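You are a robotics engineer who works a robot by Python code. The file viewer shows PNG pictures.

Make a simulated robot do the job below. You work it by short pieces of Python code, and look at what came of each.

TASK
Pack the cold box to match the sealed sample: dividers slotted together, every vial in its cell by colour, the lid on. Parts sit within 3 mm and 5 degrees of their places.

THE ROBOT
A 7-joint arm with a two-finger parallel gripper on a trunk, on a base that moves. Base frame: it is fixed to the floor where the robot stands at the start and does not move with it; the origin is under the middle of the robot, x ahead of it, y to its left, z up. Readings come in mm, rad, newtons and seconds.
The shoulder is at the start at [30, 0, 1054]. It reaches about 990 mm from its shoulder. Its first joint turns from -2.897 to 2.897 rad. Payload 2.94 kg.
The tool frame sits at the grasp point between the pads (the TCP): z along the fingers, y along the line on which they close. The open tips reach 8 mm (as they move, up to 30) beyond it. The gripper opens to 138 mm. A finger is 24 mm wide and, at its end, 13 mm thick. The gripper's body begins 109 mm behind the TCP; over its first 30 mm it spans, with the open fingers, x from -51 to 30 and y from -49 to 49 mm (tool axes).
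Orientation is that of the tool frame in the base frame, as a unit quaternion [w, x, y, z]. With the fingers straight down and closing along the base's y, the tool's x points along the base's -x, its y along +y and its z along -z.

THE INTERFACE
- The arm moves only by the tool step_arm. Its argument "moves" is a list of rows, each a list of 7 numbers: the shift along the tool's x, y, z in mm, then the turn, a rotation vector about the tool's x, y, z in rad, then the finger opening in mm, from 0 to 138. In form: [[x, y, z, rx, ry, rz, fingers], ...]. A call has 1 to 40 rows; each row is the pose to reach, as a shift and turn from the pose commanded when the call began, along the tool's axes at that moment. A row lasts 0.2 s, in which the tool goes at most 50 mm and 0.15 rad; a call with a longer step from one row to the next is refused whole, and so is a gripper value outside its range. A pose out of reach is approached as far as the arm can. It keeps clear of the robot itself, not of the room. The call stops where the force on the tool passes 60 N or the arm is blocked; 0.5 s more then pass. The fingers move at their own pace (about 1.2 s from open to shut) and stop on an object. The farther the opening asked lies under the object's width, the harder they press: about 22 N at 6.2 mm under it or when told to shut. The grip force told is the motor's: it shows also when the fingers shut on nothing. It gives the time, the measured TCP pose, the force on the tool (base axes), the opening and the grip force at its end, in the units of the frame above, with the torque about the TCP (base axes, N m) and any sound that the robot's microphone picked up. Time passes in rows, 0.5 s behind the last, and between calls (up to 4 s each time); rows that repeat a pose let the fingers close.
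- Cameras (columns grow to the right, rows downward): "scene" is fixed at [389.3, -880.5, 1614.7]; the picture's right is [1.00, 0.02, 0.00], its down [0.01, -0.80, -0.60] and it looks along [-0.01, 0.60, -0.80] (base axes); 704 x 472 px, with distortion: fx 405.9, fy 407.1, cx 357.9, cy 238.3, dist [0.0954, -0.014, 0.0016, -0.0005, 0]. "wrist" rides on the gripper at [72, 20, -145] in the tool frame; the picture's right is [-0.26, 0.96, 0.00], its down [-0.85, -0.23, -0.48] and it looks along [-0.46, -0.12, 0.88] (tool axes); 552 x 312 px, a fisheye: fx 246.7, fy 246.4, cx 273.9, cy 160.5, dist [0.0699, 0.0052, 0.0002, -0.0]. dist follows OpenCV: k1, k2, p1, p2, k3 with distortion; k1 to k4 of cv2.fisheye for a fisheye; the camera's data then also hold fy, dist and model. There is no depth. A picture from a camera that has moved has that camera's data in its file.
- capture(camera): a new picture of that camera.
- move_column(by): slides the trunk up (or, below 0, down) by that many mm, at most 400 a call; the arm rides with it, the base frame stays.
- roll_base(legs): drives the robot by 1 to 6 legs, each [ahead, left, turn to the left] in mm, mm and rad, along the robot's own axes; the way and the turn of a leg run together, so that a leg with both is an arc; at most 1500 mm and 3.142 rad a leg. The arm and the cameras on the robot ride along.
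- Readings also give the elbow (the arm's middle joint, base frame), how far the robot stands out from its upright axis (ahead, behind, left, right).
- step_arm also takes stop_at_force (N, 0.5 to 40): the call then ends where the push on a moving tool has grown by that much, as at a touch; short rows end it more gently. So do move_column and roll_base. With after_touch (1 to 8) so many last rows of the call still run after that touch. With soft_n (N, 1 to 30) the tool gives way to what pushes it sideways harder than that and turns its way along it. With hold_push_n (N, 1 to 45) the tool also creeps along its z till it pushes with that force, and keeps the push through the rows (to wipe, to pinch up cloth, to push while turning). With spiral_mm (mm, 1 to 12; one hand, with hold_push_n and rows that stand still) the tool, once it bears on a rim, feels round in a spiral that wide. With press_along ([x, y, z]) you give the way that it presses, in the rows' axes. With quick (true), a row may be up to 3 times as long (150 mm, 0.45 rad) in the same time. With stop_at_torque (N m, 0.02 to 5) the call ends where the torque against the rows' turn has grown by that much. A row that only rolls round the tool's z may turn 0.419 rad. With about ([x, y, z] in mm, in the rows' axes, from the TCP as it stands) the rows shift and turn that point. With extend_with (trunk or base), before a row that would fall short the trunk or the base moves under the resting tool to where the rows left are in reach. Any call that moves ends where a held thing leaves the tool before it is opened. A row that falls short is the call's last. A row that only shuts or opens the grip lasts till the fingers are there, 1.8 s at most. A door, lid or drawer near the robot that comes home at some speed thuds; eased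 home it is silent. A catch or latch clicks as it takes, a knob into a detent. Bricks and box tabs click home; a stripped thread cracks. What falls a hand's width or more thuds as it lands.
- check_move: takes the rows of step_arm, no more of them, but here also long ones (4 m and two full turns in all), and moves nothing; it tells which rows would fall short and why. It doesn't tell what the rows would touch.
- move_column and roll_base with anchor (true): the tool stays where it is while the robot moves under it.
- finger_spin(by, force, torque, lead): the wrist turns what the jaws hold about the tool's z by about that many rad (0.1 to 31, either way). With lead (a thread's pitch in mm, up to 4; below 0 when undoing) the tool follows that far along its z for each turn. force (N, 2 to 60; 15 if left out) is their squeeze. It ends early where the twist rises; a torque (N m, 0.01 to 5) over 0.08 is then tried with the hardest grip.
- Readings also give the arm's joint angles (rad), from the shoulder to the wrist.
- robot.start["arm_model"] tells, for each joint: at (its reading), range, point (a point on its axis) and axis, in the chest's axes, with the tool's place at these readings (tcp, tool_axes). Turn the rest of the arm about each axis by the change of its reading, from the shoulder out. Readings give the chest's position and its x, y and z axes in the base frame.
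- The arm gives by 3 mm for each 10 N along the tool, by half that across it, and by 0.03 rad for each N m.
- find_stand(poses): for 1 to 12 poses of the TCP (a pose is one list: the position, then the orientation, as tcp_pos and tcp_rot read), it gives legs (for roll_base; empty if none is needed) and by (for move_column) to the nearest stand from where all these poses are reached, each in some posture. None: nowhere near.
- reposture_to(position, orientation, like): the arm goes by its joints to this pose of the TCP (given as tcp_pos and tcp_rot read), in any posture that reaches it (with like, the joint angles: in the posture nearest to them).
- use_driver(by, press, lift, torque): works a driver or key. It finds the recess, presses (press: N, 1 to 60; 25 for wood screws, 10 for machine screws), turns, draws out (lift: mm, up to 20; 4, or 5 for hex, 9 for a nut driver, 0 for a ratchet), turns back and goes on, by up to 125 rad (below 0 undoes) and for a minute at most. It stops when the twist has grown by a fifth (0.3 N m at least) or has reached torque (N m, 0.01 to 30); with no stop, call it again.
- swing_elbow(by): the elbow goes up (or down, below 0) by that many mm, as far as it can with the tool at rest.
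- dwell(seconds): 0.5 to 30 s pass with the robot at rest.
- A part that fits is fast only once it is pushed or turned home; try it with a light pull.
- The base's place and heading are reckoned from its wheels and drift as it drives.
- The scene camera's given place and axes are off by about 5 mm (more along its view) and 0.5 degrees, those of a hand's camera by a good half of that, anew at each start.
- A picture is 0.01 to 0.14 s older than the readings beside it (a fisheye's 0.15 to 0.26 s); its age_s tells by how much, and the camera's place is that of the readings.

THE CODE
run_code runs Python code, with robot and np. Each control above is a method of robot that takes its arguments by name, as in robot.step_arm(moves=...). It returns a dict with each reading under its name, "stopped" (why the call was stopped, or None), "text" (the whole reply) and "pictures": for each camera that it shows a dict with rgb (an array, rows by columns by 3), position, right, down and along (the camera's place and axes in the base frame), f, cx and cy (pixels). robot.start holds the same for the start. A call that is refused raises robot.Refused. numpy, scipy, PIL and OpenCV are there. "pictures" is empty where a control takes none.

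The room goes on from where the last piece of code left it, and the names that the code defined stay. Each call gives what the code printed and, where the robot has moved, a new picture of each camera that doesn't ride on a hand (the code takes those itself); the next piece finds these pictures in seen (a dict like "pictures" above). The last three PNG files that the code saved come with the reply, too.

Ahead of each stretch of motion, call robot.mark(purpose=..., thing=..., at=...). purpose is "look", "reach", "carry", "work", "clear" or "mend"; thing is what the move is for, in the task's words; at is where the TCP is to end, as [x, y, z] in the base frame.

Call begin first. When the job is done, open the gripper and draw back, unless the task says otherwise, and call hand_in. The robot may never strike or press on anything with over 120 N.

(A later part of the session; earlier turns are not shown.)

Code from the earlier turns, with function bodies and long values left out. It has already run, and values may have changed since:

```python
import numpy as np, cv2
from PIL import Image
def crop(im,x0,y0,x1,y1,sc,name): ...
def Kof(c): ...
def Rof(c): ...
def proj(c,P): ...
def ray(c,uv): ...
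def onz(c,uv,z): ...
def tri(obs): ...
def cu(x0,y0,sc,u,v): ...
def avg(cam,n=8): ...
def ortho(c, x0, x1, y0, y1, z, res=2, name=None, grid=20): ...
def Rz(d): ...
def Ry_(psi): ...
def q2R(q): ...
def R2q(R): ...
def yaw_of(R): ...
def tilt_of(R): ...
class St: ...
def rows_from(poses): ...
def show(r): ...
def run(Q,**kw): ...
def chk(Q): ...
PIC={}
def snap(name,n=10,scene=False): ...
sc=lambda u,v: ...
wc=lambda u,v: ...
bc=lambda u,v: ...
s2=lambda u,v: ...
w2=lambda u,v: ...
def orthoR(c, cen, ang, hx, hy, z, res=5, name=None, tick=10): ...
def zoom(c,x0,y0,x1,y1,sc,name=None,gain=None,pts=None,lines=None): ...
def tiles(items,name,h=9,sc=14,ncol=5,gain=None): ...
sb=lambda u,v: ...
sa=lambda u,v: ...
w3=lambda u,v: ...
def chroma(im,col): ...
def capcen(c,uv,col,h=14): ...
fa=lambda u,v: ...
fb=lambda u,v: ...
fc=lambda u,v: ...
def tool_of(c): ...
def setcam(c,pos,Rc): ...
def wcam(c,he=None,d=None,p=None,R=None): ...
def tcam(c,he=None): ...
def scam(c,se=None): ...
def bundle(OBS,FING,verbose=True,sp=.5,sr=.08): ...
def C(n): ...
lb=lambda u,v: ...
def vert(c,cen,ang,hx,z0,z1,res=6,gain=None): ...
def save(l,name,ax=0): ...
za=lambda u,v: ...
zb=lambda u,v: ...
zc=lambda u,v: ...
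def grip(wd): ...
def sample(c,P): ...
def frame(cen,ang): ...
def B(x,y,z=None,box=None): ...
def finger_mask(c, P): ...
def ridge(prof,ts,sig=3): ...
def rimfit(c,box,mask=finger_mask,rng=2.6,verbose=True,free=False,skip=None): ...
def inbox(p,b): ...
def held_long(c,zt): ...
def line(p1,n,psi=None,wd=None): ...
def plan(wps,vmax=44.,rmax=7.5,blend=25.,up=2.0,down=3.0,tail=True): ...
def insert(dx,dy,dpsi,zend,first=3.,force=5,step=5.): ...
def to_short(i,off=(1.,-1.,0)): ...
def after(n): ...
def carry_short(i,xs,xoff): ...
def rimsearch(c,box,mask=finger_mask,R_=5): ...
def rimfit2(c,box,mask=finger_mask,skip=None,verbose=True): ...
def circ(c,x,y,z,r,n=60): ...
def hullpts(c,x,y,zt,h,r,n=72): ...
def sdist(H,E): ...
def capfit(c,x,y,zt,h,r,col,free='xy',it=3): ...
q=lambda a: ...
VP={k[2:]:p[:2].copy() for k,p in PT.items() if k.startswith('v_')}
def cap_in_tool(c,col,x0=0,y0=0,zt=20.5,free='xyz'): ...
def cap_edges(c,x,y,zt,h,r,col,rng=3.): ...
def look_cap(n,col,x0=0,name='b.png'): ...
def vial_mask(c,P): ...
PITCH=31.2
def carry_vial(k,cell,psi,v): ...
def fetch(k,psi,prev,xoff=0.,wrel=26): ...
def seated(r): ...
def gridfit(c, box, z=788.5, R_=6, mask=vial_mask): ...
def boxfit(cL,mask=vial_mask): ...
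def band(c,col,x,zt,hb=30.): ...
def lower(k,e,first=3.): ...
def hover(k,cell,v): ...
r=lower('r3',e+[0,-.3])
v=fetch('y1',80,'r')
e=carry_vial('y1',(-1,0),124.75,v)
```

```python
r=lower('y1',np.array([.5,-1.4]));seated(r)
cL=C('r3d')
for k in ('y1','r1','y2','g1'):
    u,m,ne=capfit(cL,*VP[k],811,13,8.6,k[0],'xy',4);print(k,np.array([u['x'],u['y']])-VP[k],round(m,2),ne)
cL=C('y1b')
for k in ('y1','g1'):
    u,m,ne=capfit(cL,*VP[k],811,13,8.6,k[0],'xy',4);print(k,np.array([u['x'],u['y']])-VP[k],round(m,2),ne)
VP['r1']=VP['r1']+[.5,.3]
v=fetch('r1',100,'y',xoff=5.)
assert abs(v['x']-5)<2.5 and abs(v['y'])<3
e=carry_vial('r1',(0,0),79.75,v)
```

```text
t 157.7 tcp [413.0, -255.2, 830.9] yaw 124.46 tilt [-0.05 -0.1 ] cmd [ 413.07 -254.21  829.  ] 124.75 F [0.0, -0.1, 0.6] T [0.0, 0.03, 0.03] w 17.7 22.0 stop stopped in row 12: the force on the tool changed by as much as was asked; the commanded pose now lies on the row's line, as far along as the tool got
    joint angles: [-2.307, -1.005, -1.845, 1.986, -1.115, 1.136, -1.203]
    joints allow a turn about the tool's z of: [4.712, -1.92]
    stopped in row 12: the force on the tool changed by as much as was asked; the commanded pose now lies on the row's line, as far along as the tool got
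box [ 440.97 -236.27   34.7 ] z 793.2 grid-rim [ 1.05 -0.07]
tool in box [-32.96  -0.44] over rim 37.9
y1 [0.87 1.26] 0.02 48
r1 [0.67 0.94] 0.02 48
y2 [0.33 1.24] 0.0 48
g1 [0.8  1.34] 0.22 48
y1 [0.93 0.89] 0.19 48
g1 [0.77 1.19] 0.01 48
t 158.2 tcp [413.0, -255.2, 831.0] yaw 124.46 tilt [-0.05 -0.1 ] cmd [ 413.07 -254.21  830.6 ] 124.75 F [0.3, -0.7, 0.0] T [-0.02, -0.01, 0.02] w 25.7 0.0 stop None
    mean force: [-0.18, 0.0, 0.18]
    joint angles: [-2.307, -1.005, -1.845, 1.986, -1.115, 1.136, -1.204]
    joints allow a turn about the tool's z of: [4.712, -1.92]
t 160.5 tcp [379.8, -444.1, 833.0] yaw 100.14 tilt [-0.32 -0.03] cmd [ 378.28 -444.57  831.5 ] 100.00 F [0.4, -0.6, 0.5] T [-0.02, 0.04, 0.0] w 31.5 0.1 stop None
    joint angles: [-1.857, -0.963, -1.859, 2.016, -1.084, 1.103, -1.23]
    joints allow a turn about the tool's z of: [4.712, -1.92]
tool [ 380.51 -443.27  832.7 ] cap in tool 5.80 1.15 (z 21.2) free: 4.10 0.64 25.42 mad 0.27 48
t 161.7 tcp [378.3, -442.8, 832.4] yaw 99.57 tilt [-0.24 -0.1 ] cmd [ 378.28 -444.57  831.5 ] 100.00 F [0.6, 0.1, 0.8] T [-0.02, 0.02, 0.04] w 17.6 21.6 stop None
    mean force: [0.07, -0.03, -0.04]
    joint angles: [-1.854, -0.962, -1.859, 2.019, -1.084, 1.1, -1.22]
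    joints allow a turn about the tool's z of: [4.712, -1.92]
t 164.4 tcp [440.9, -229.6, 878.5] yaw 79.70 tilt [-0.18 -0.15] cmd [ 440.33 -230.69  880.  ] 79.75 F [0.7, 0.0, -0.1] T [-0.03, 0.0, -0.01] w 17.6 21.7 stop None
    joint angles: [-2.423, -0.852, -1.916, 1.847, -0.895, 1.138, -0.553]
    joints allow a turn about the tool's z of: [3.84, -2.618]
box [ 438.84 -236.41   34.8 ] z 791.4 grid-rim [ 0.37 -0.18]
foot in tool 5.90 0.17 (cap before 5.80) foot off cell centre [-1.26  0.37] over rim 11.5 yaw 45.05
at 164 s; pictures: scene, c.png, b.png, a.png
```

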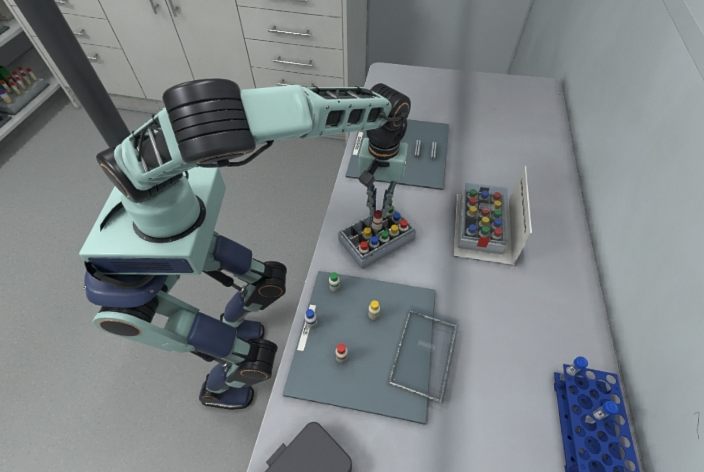

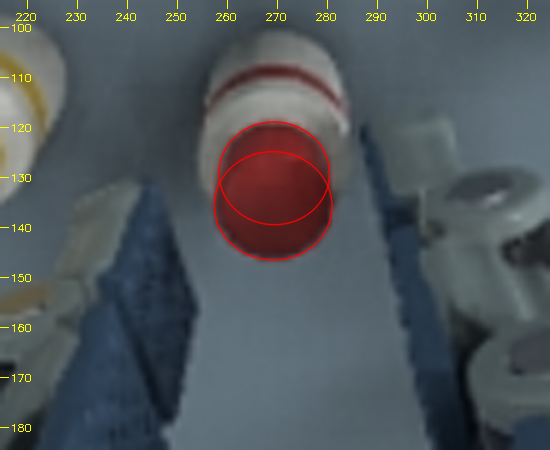

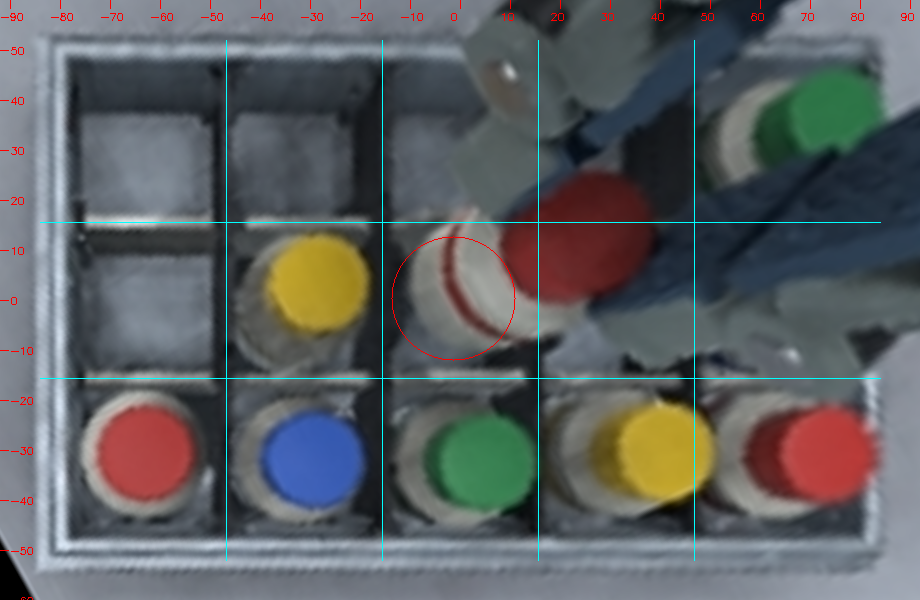

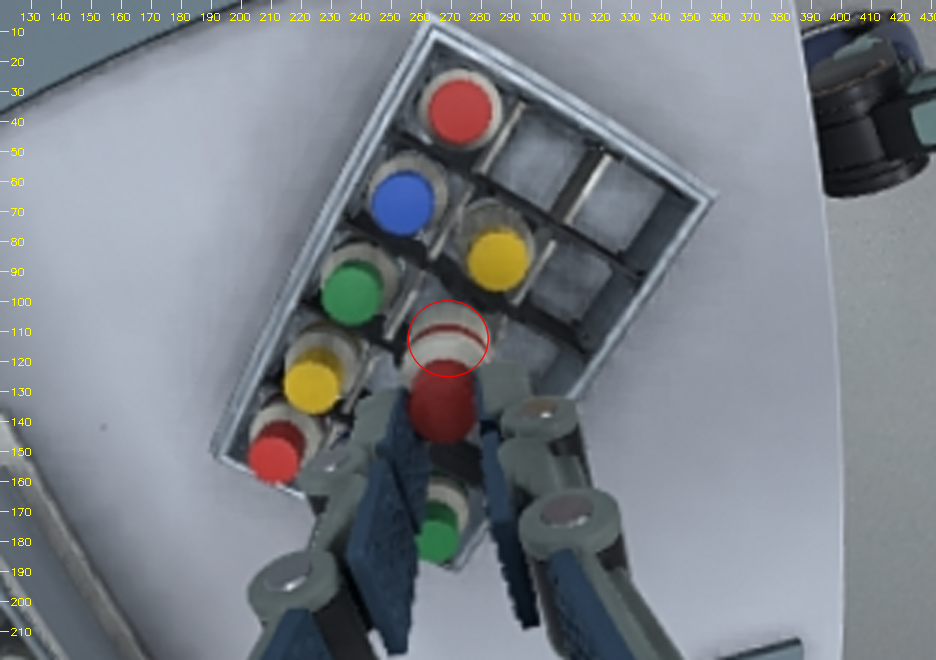

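```python
r=lower('r1',e,first=2.);seated(r)
for k in ('y2','g1','b3'): VP[k]=VP[k]+[.6,1.0]
v=fetch('y2',102,'r',wrel=24)
assert abs(v['x'])<4.5 and abs(v['y'])<3
e=carry_vial('y2',(0,1),124.75,v)
```

```text
t 167.5 tcp [440.8, -229.3, 832.7] yaw 79.70 tilt [-0.18 -0.15] cmd [ 441.57 -230.28  829.  ] 79.75 F [0.2, 0.1, -0.6] T [-0.02, -0.05, 0.01] w 17.6 21.8 stop stopped in row 12: the force on the tool changed by as much as was asked; the commanded pose now lies on the row's line, as far along as the tool got
    joint angles: [-2.468, -0.918, -1.995, 1.871, -0.981, 1.061, -0.501]
    joints allow a turn about the tool's z of: [3.84, -2.618]
    stopped in row 12: the force on the tool changed by as much as was asked; the commanded pose now lies on the row's line, as far along as the tool got
box [ 440.03 -236.25   34.83] z 792.7 grid-rim [0.31 0.12]
tool in box [4.84 4.65] over rim 40.5
t 168.1 tcp [440.7, -229.3, 832.6] yaw 79.70 tilt [-0.18 -0.15] cmd [ 441.57 -230.28  832.4 ] 79.75 F [-0.2, 0.1, 0.3] T [-0.01, -0.01, 0.0] w 24.3 0.0 stop None
    mean force: [-0.02, 0.23, 0.17]
    joint angles: [-2.468, -0.918, -1.995, 1.871, -0.981, 1.061, -0.501]
    joints allow a turn about the tool's z of: [3.84, -2.618]
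t 170.7 tcp [430.8, -457.5, 832.8] yaw 101.77 tilt [-0.06 -0.25] cmd [ 430.67 -457.89  831.5 ] 102.00 F [-0.9, 1.2, -0.2] T [0.0, 0.0, 0.01] w 32.5 0.0 stop None
    joint angles: [-1.965, -1.021, -1.906, 1.829, -1.08, 1.157, -1.323]
    joints allow a turn about the tool's z of: [4.712, -1.745]
tool [ 430.09 -457.19  832.54] cap in tool 1.05 -0.00 (z 21.1) free: -0.07 -0.36 23.65 mad 0.21 48
t 171.9 tcp [430.8, -457.6, 832.8] yaw 101.77 tilt [-0.06 -0.25] cmd [ 430.67 -457.89  831.5 ] 102.00 F [0.3, -0.2, -0.2] T [0.01, 0.02, 0.01] w 17.6 21.7 stop None
    mean force: [0.27, 0.09, 0.08]
    joint angles: [-1.965, -1.021, -1.906, 1.829, -1.08, 1.157, -1.323]
    joints allow a turn about the tool's z of: [4.712, -1.745]
t 174.6 tcp [422.6, -208.4, 880.3] yaw 124.72 tilt [-0.41 -0.04] cmd [ 420.92 -209.9   880.  ] 124.75 F [0.2, -0.2, 0.0] T [0.01, 0.0, 0.03] w 17.6 22.3 stop None
    joint angles: [-2.405, -0.934, -1.794, 1.897, -0.991, 1.206, -1.203]
    joints allow a turn about the tool's z of: [4.712, -1.92]
box [ 440.21 -236.44   34.81] z 790.3 grid-rim [-0.23 -0.62]
foot in tool 0.75 -0.34 (cap before 1.05) foot off cell centre [1.1  0.98] over rim 11.4 yaw 89.99
at 175 s; pictures: scene, c.png, b.png, a.png
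```

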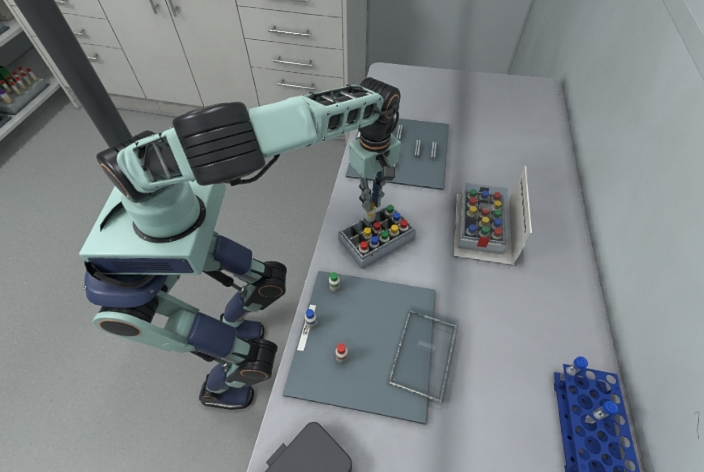

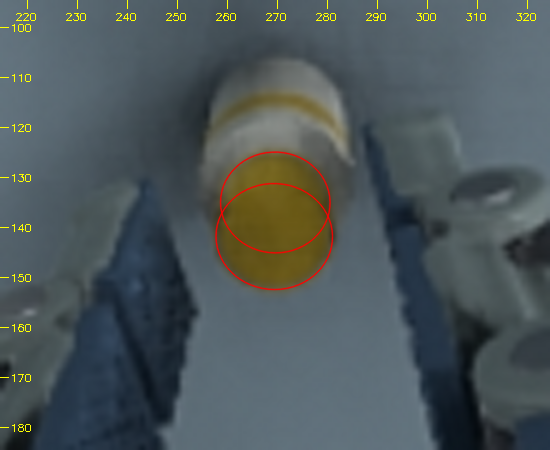

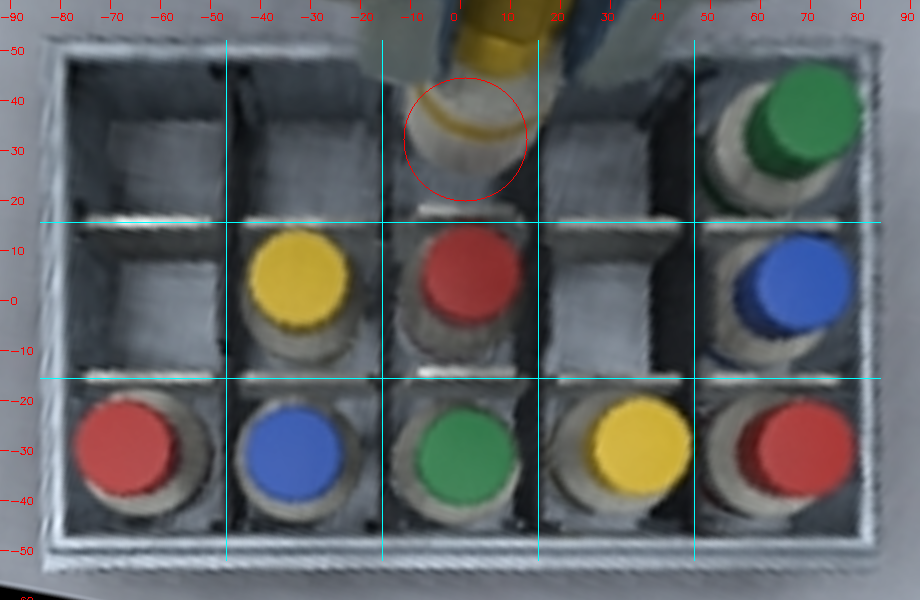

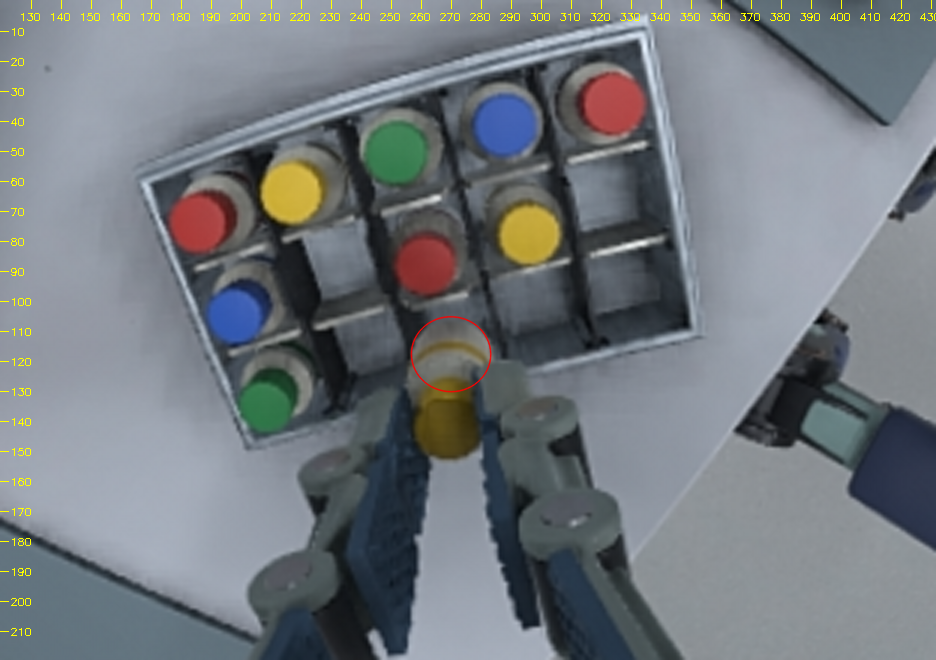

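```python
r=lower('y2',e+[-.2,-.3],first=2.);seated(r)
v=fetch('r2',80,'y')
assert abs(v['x'])<4.5 and abs(v['y'])<3
e=carry_vial('r2',(1,1),34.75,v)
```

```text
t 177.8 tcp [418.9, -211.7, 832.9] yaw 124.72 tilt [-0.21 -0.15] cmd [ 420.57 -210.97  829.  ] 124.75 F [0.0, 0.4, 0.9] T [0.0, -0.02, 0.01] w 17.6 22.0 stop stopped in row 12: the force on the tool changed by as much as was asked; the commanded pose now lies on the row's line, as far along as the tool got
    joint angles: [-2.435, -0.988, -1.88, 1.937, -1.08, 1.126, -1.154]
    joints allow a turn about the tool's z of: [4.538, -1.92]
    stopped in row 12: the force on the tool changed by as much as was asked; the commanded pose now lies on the row's line, as far along as the tool got
box [ 439.87 -236.08   34.82] z 792.8 grid-rim [ 0.35 -0.11]
tool in box [-2.21 32.  ] over rim 39.2
t 178.3 tcp [421.2, -212.4, 832.3] yaw 124.72 tilt [-0.26 -0.25] cmd [ 420.57 -210.97  832.6 ] 124.75 F [-0.8, -0.8, 0.5] T [-0.04, 0.02, 0.02] w 25.7 0.0 stop None
    mean force: [0.07, 0.09, -0.41]
    joint angles: [-2.436, -0.99, -1.881, 1.934, -1.08, 1.127, -1.155]
    joints allow a turn about the tool's z of: [4.538, -1.92]
t 181.6 tcp [359.7, -558.6, 831.8] yaw 80.02 tilt [-0.18 -0.15] cmd [ 360.99 -558.44  831.5 ] 80.00 F [-0.7, -0.1, 0.3] T [0.0, 0.04, -0.02] w 31.8 0.2 stop None
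    joint angles: [-1.698, -0.953, -1.943, 1.894, -1.033, 1.089, -1.201]
    joints allow a turn about the tool's z of: [4.538, -1.92]
tool [ 361.1  -558.64  832.81] cap in tool 0.67 0.05 (z 20.9) free: -0.07 -0.20 22.60 mad 0.23 48
t 183.3 tcp [359.8, -558.6, 832.2] yaw 80.02 tilt [-0.18 -0.15] cmd [ 360.99 -558.44  831.5 ] 80.00 F [0.3, 0.0, 1.0] T [-0.02, 0.02, 0.02] w 17.9 21.8 stop None
    mean force: [0.12, -0.11, 0.09]
    joint angles: [-1.698, -0.953, -1.943, 1.894, -1.033, 1.089, -1.201]
    joints allow a turn about the tool's z of: [4.538, -1.92]
t 186.8 tcp [447.8, -192.7, 878.6] yaw 34.66 tilt [-0.11 -0.03] cmd [ 447.7 -192.6  880. ] 34.75 F [0.1, -0.3, 0.9] T [-0.01, 0.02, 0.04] w 17.9 21.9 stop None
    joint angles: [-2.599, -0.761, -2.084, 1.796, -0.761, 1.059, 0.202]
    joints allow a turn about the tool's z of: [2.967, -3.491]
box [ 440.92 -237.09   34.83] z 790.7 grid-rim [0.06 0.07]
foot in tool 0.17 -0.68 (cap before 0.67) foot off cell centre [-0.83  0.43] over rim 10.4 yaw -0.05
at 187 s; pictures: scene, c.png, b.png, a.png
```

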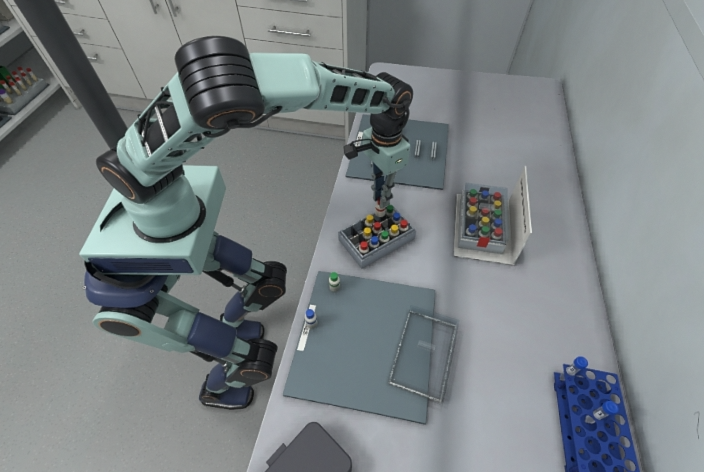

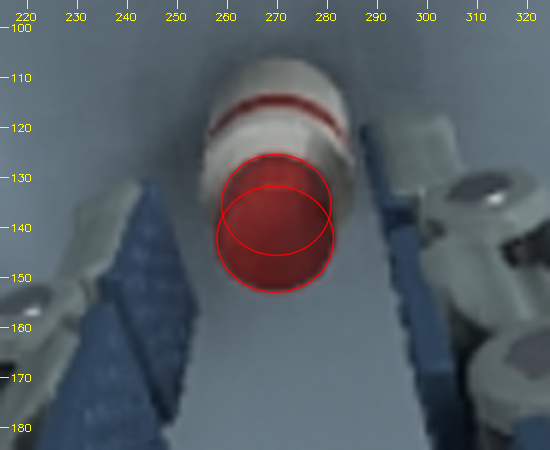

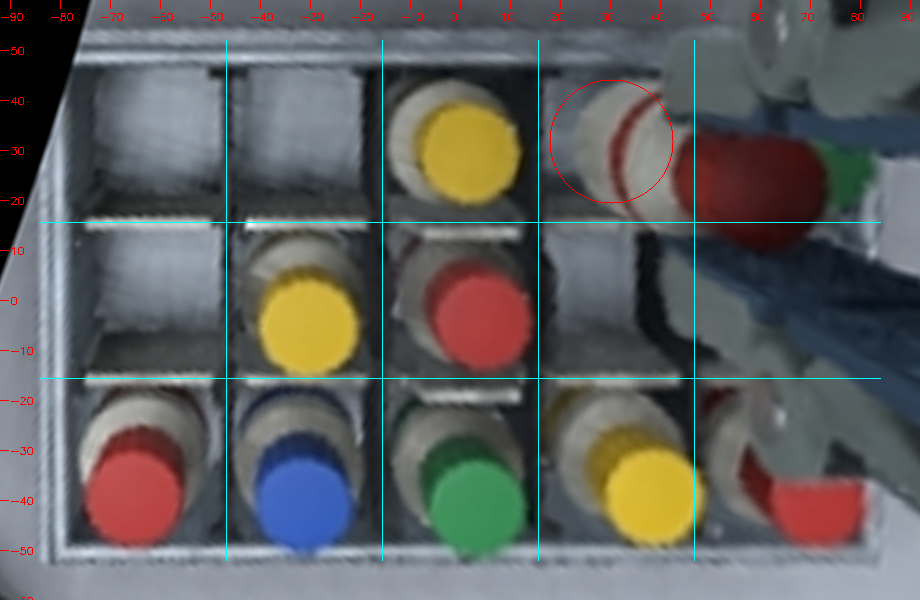

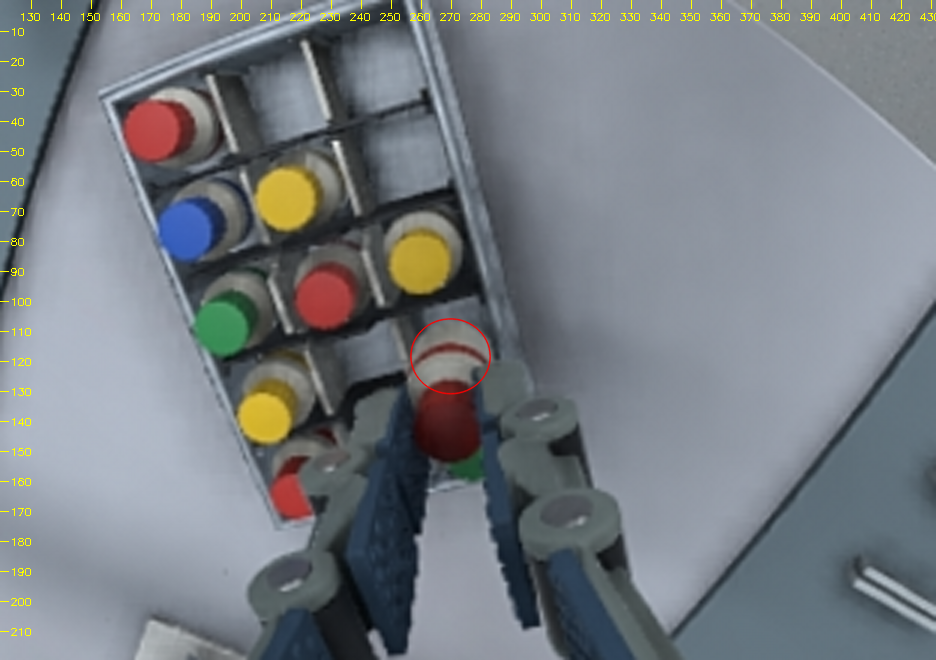

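```python
r=lower('r2',e);seated(r)
v=fetch('g1',12,'r',xoff=-5.)
assert abs(v['x']+5)<2.7 and abs(v['y'])<3
e=carry_vial('g1',(-2,0),-10.25,v)
```

```text
t 189.9 tcp [449.1, -191.7, 831.7] yaw 34.66 tilt [-0.11 -0.03] cmd [ 448.62 -192.48  829.  ] 34.75 F [-0.5, 0.3, 0.4] T [-0.06, 0.0, -0.02] w 17.9 22.0 stop stopped in row 12: the force on the tool changed by as much as was asked; the commanded pose now lies on the row's line, as far along as the tool got
    joint angles: [-2.609, -0.874, -2.091, 1.819, -0.899, 1.018, 0.291]
    joints allow a turn about the tool's z of: [2.967, -3.491]
    stopped in row 12: the force on the tool changed by as much as was asked; the commanded pose now lies on the row's line, as far along as the tool got
box [ 439.22 -236.6    34.72] z 791.7 grid-rim [ 0.17 -0.05]
tool in box [32.24 31.59] over rim 39.4
t 190.6 tcp [449.1, -191.8, 831.7] yaw 34.66 tilt [-0.11 -0.03] cmd [ 448.62 -192.48  831.4 ] 34.75 F [0.2, 0.0, 1.1] T [0.0, -0.01, 0.0] w 25.5 0.1 stop None
    mean force: [0.11, -0.26, 0.59]
    joint angles: [-2.609, -0.874, -2.091, 1.819, -0.899, 1.018, 0.291]
    joints allow a turn about the tool's z of: [2.967, -3.491]
t 193.0 tcp [332.2, -387.8, 832.8] yaw 11.82 tilt [-0.08 -0.35] cmd [ 332.31 -387.69  831.5 ] 12.00 F [-0.2, 0.1, 0.4] T [0.02, 0.01, 0.0] w 31.5 0.0 stop None
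    joint angles: [-1.965, -0.63, -2.033, 2.231, -0.843, 0.794, 0.298]
    joints allow a turn about the tool's z of: [2.967, -3.665]
tool [ 332.29 -388.4   831.75] cap in tool -4.28 -0.19 (z 20.9) free: -5.37 -0.50 23.31 mad 0.22 48
t 194.2 tcp [332.2, -387.7, 832.9] yaw 11.82 tilt [-0.08 -0.35] cmd [ 332.31 -387.69  831.5 ] 12.00 F [-0.2, -0.8, 1.1] T [0.01, -0.01, 0.0] w 17.5 21.9 stop None
    mean force: [-0.01, 0.11, 0.02]
    joint angles: [-1.965, -0.63, -2.033, 2.232, -0.843, 0.794, 0.298]
    joints allow a turn about the tool's z of: [2.967, -3.665]
t 196.5 tcp [384.8, -270.2, 880.6] yaw -10.21 tilt [-0.13 -0.22] cmd [ 383.82 -271.21  880.  ] -10.25 F [-0.5, 0.7, -0.9] T [-0.04, 0.0, 0.02] w 17.5 22.3 stop None
    joint angles: [-2.328, -0.562, -2.061, 2.058, -0.642, 0.909, 0.805]
    joints allow a turn about the tool's z of: [2.443, -4.189]
box [ 440.15 -237.19   34.76] z 793.0 grid-rim [ 1.   -0.28]
foot in tool -5.28 -0.51 (cap before -4.28) foot off cell centre [-0.12  0.1 ] over rim 10.2 yaw -44.9
at 197 s; pictures: scene, c.png, b.png, a.png
```

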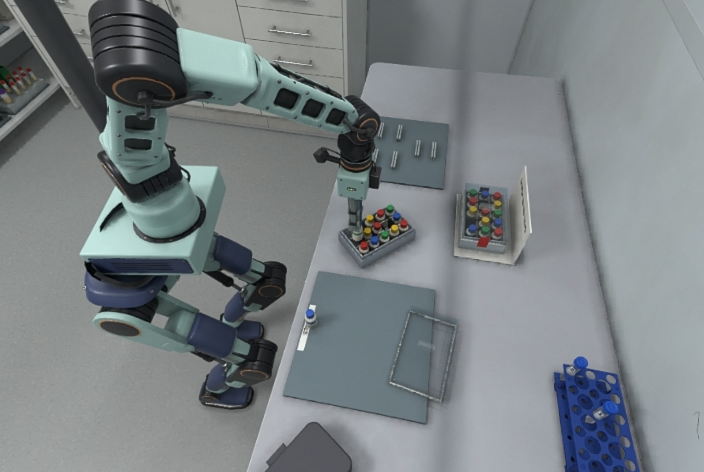

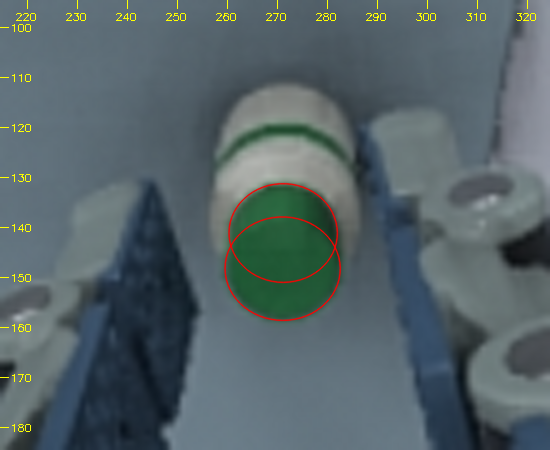

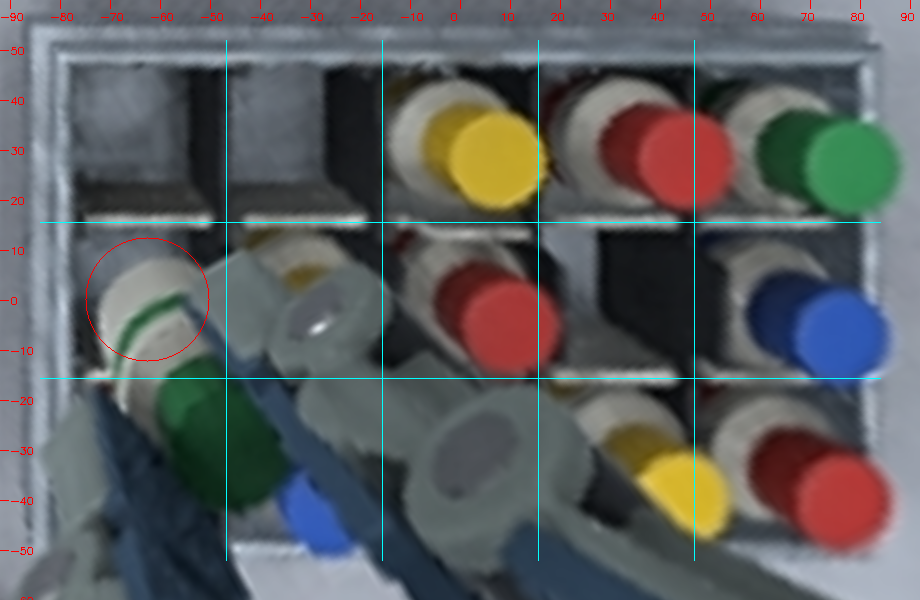

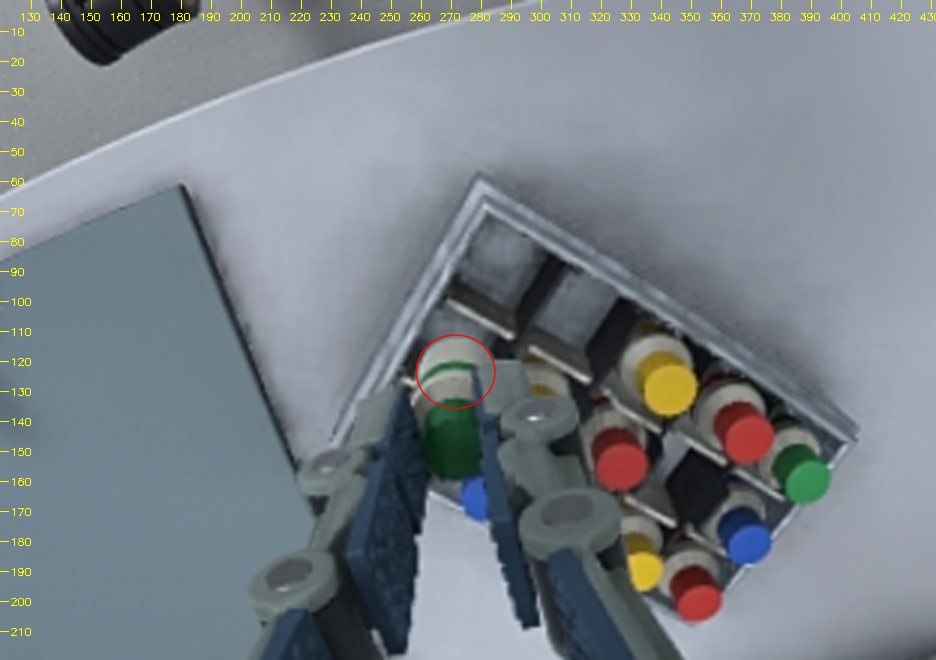

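```python
r=lower('g1',e+[0,-.2],first=2.);seated(r)
v=fetch('b3',-32,'g',wrel=24)
assert abs(v['x'])<4.5 and abs(v['y'])<3
e=carry_vial('b3',(-2,1),-55.25,v)
```

```text
t 199.7 tcp [383.4, -271.2, 833.1] yaw -10.21 tilt [-0.03 -0.34] cmd [ 383.86 -271.06  829.  ] -10.25 F [0.6, -0.8, 0.9] T [-0.01, 0.01, 0.02] w 17.5 22.1 stop stopped in row 12: the force on the tool changed by as much as was asked; the commanded pose now lies on the row's line, as far along as the tool got
    joint angles: [-2.4, -0.658, -2.15, 2.091, -0.778, 0.824, 0.909]
    joints allow a turn about the tool's z of: [2.269, -4.189]
    stopped in row 12: the force on the tool changed by as much as was asked; the commanded pose now lies on the row's line, as far along as the tool got
box [ 440.09 -236.93   34.73] z 793.0 grid-rim [ 1.4  -0.28]
tool in box [-66.61   4.52] over rim 38.5
t 200.2 tcp [383.3, -271.2, 833.0] yaw -10.21 tilt [-0.03 -0.34] cmd [ 383.86 -271.06  832.8 ] -10.25 F [0.5, -0.2, -0.2] T [0.01, 0.06, 0.0] w 24.4 0.1 stop None
    mean force: [-0.28, -0.36, 0.54]
    joint angles: [-2.4, -0.658, -2.15, 2.091, -0.778, 0.824, 0.909]
    joints allow a turn about the tool's z of: [2.269, -4.189]
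t 202.9 tcp [290.3, -480.7, 832.8] yaw -32.05 tilt [ 0.11 -0.03] cmd [ 289.51 -481.32  831.5 ] -32.00 F [0.1, -0.6, -0.1] T [0.03, 0.03, 0.0] w 31.3 0.0 stop None
    joint angles: [-1.768, -0.539, -2.157, 2.243, -0.716, 0.712, 0.677]
    joints allow a turn about the tool's z of: [2.618, -4.189]
tool [ 290.15 -481.74  832.21] cap in tool 0.77 -1.36 (z 21.0) free: 0.51 -1.45 21.63 mad 0.01 48
t 204.1 tcp [290.2, -480.6, 832.8] yaw -32.05 tilt [ 0.11 -0.03] cmd [ 289.51 -481.32  831.5 ] -32.00 F [-0.3, -0.4, -0.5] T [0.03, 0.03, 0.02] w 17.9 22.0 stop None
    mean force: [-0.03, 0.08, -0.2]
    joint angles: [-1.768, -0.539, -2.157, 2.243, -0.716, 0.712, 0.677]
    joints allow a turn about the tool's z of: [2.618, -4.189]
t 207.0 tcp [369.8, -245.7, 878.0] yaw -55.54 tilt [-0.26  0.01] cmd [ 370.68 -246.96  880.  ] -55.25 F [0.2, -0.3, 0.4] T [0.0, -0.02, 0.0] w 17.9 22.0 stop None
    joint angles: [-2.41, -0.504, -2.117, 2.1, -0.576, 0.855, 1.606]
    joints allow a turn about the tool's z of: [1.571, -5.061]
box [ 441.33 -237.45   34.6 ] z 790.9 grid-rim [-0.82 -0.15]
foot in tool 0.57 -1.53 (cap before 0.77) foot off cell centre [-3.6   2.15] over rim 10.0 yaw -90.0
at 207 s; pictures: scene, c.png, b.png, a.png
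```

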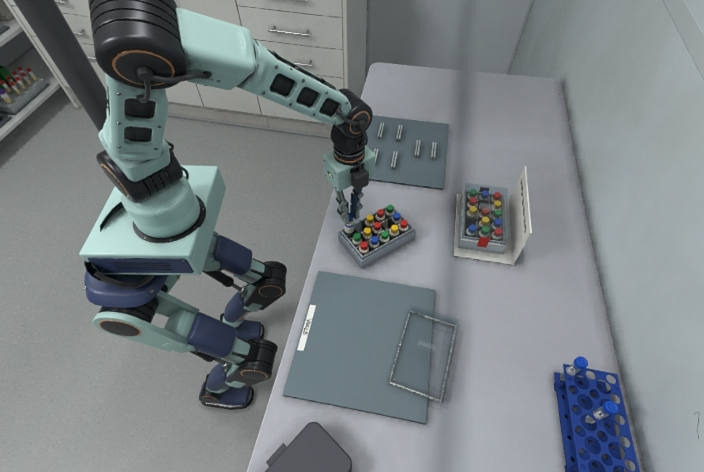

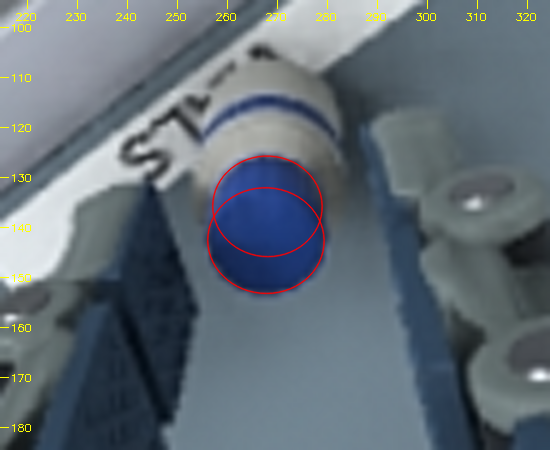

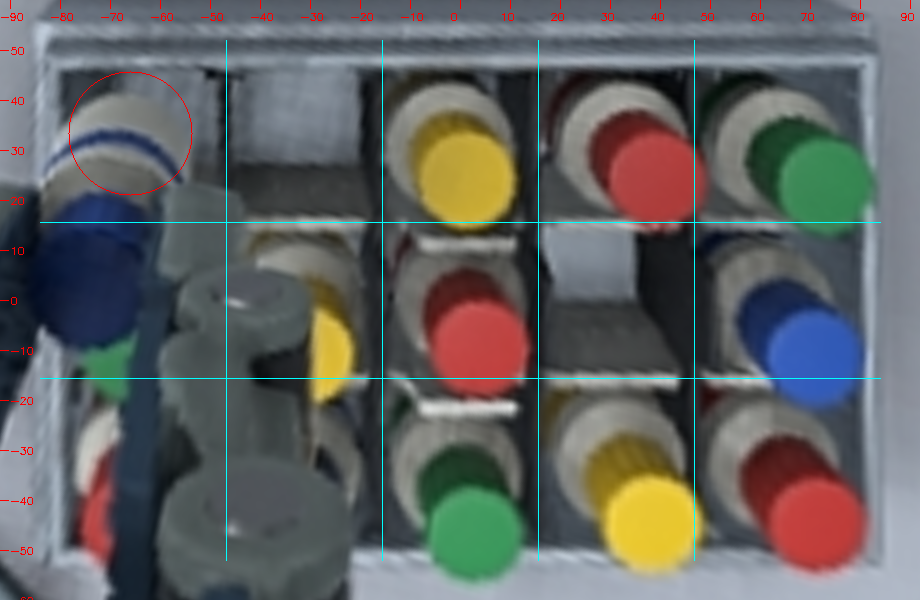

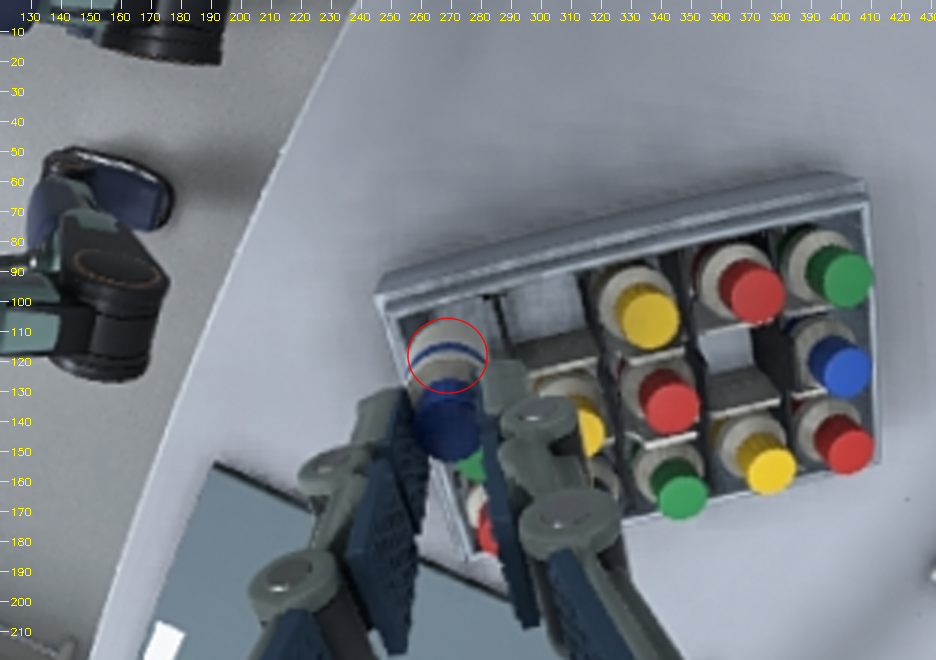

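```python
r=lower('b3',np.array([-3.0,2.1]),first=3.);seated(r)
crop(PIC['y3b']['rgb'],0,0,552,312,2.2,'b.png')
crop(PIC['y2b']['rgb'],0,0,552,312,2.2,'c.png')
```

```text
t 210.2 tcp [374.4, -247.4, 830.8] yaw -55.54 tilt [-0.15 -0.05] cmd [ 374.34 -246.98  829.  ] -55.25 F [0.9, 0.0, 1.0] T [0.0, -0.06, -0.04] w 17.9 22.2 stop stopped in row 12: the force on the tool changed by as much as was asked; the commanded pose now lies on the row's line, as far along as the tool got
    joint angles: [-2.44, -0.654, -2.133, 2.112, -0.782, 0.817, 1.765]
    joints allow a turn about the tool's z of: [1.571, -5.061]
    stopped in row 12: the force on the tool changed by as much as was asked; the commanded pose now lies on the row's line, as far along as the tool got
box [ 441.79 -236.36   34.57] z 791.5 grid-rim [-0.32 -0.53]
tool in box [-60.51  29.6 ] over rim 40.0
at 210 s; pictures: scene, a.png, b.png, c.png
```

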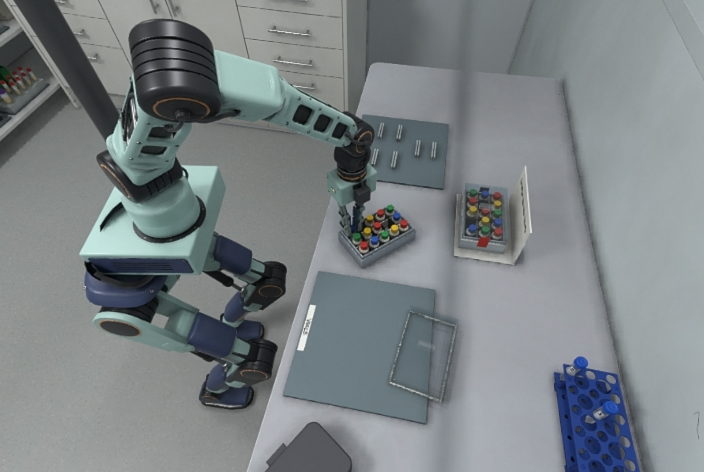

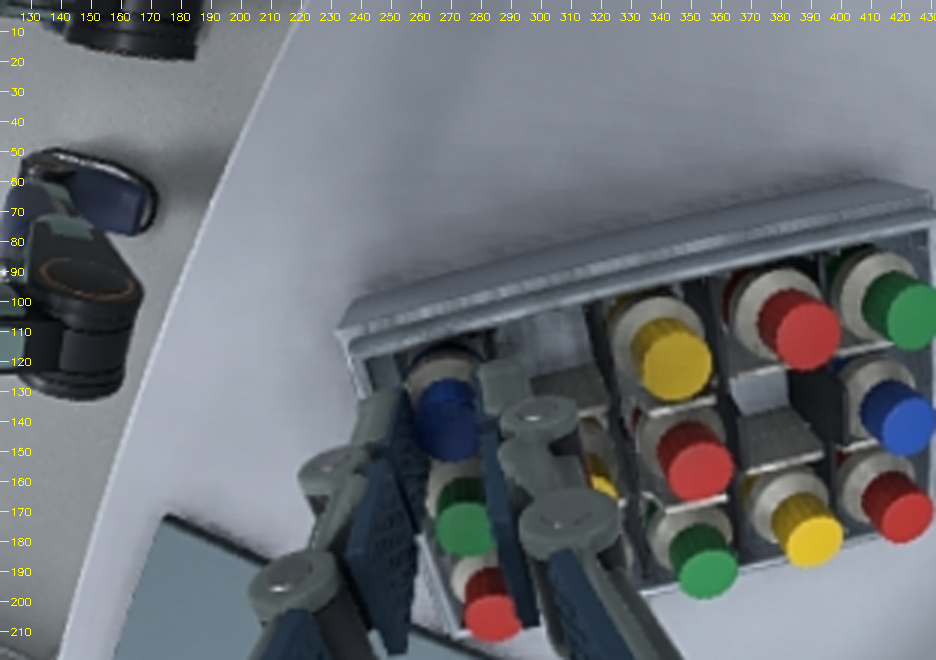

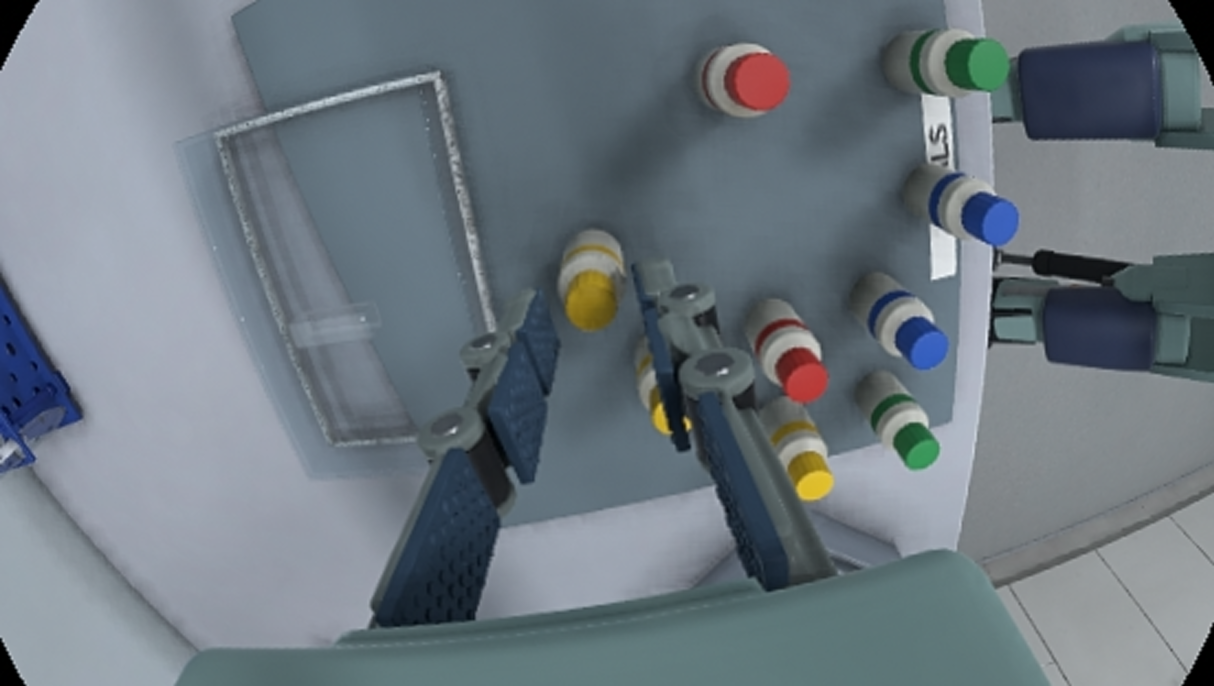

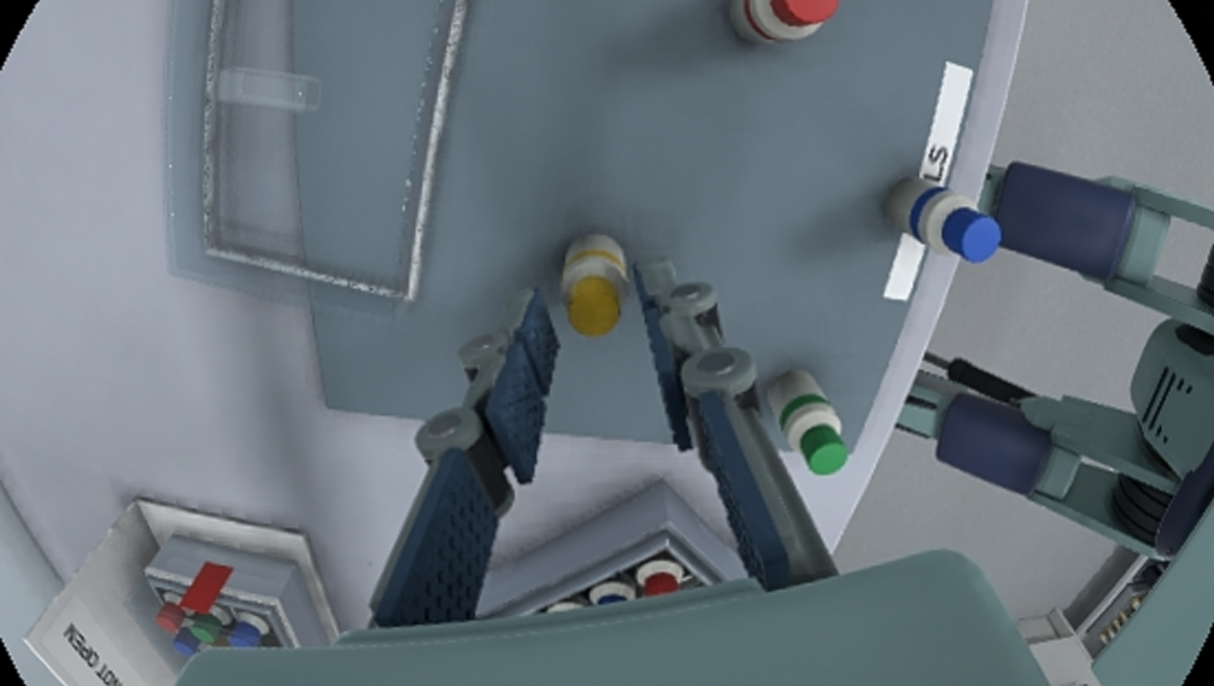

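```python
def ezoom(c,uv,hx,hy,sc):
    x0=max(int(uv[0])-hx,0);y0=max(int(uv[1])-hy,0)
    d=dict(c);im=c['rgb'].astype(np.float32);sub=im[y0:y0+2*hy,x0:x0+2*hx];lo,hi=np.percentile(sub,[2,98])
    d['rgb']=np.clip((im-lo)/(hi-lo)*220+15,0,255).astype(np.uint8)
    o=zoom(d,x0,y0,x0+2*hx,y0+2*hy,sc);print(x0,y0,end='; ');return o
oo=[ezoom(C(n),proj(C(n),[541,-547,792])[0],36,26,8) for n in ('y3b','y2b','g3b','r2b','r4b','V0')]
save([np.hstack(oo[:2]),np.hstack(oo[2:4]),np.hstack(oo[4:])],'a.png')
oo=[orthoR(C(n),(541,-547),72,110,75,758,3) for n in ('y3b','y2b','g3b','r2b','r4b','V0')]
save([np.hstack(oo[:2]),np.hstack(oo[2:4]),np.hstack(oo[4:])],'b.png')
```

```text
112 121; 84 12; 28 111; 90 184; 139 192; 62 43;
at 210 s; pictures: a.png, b.png
```

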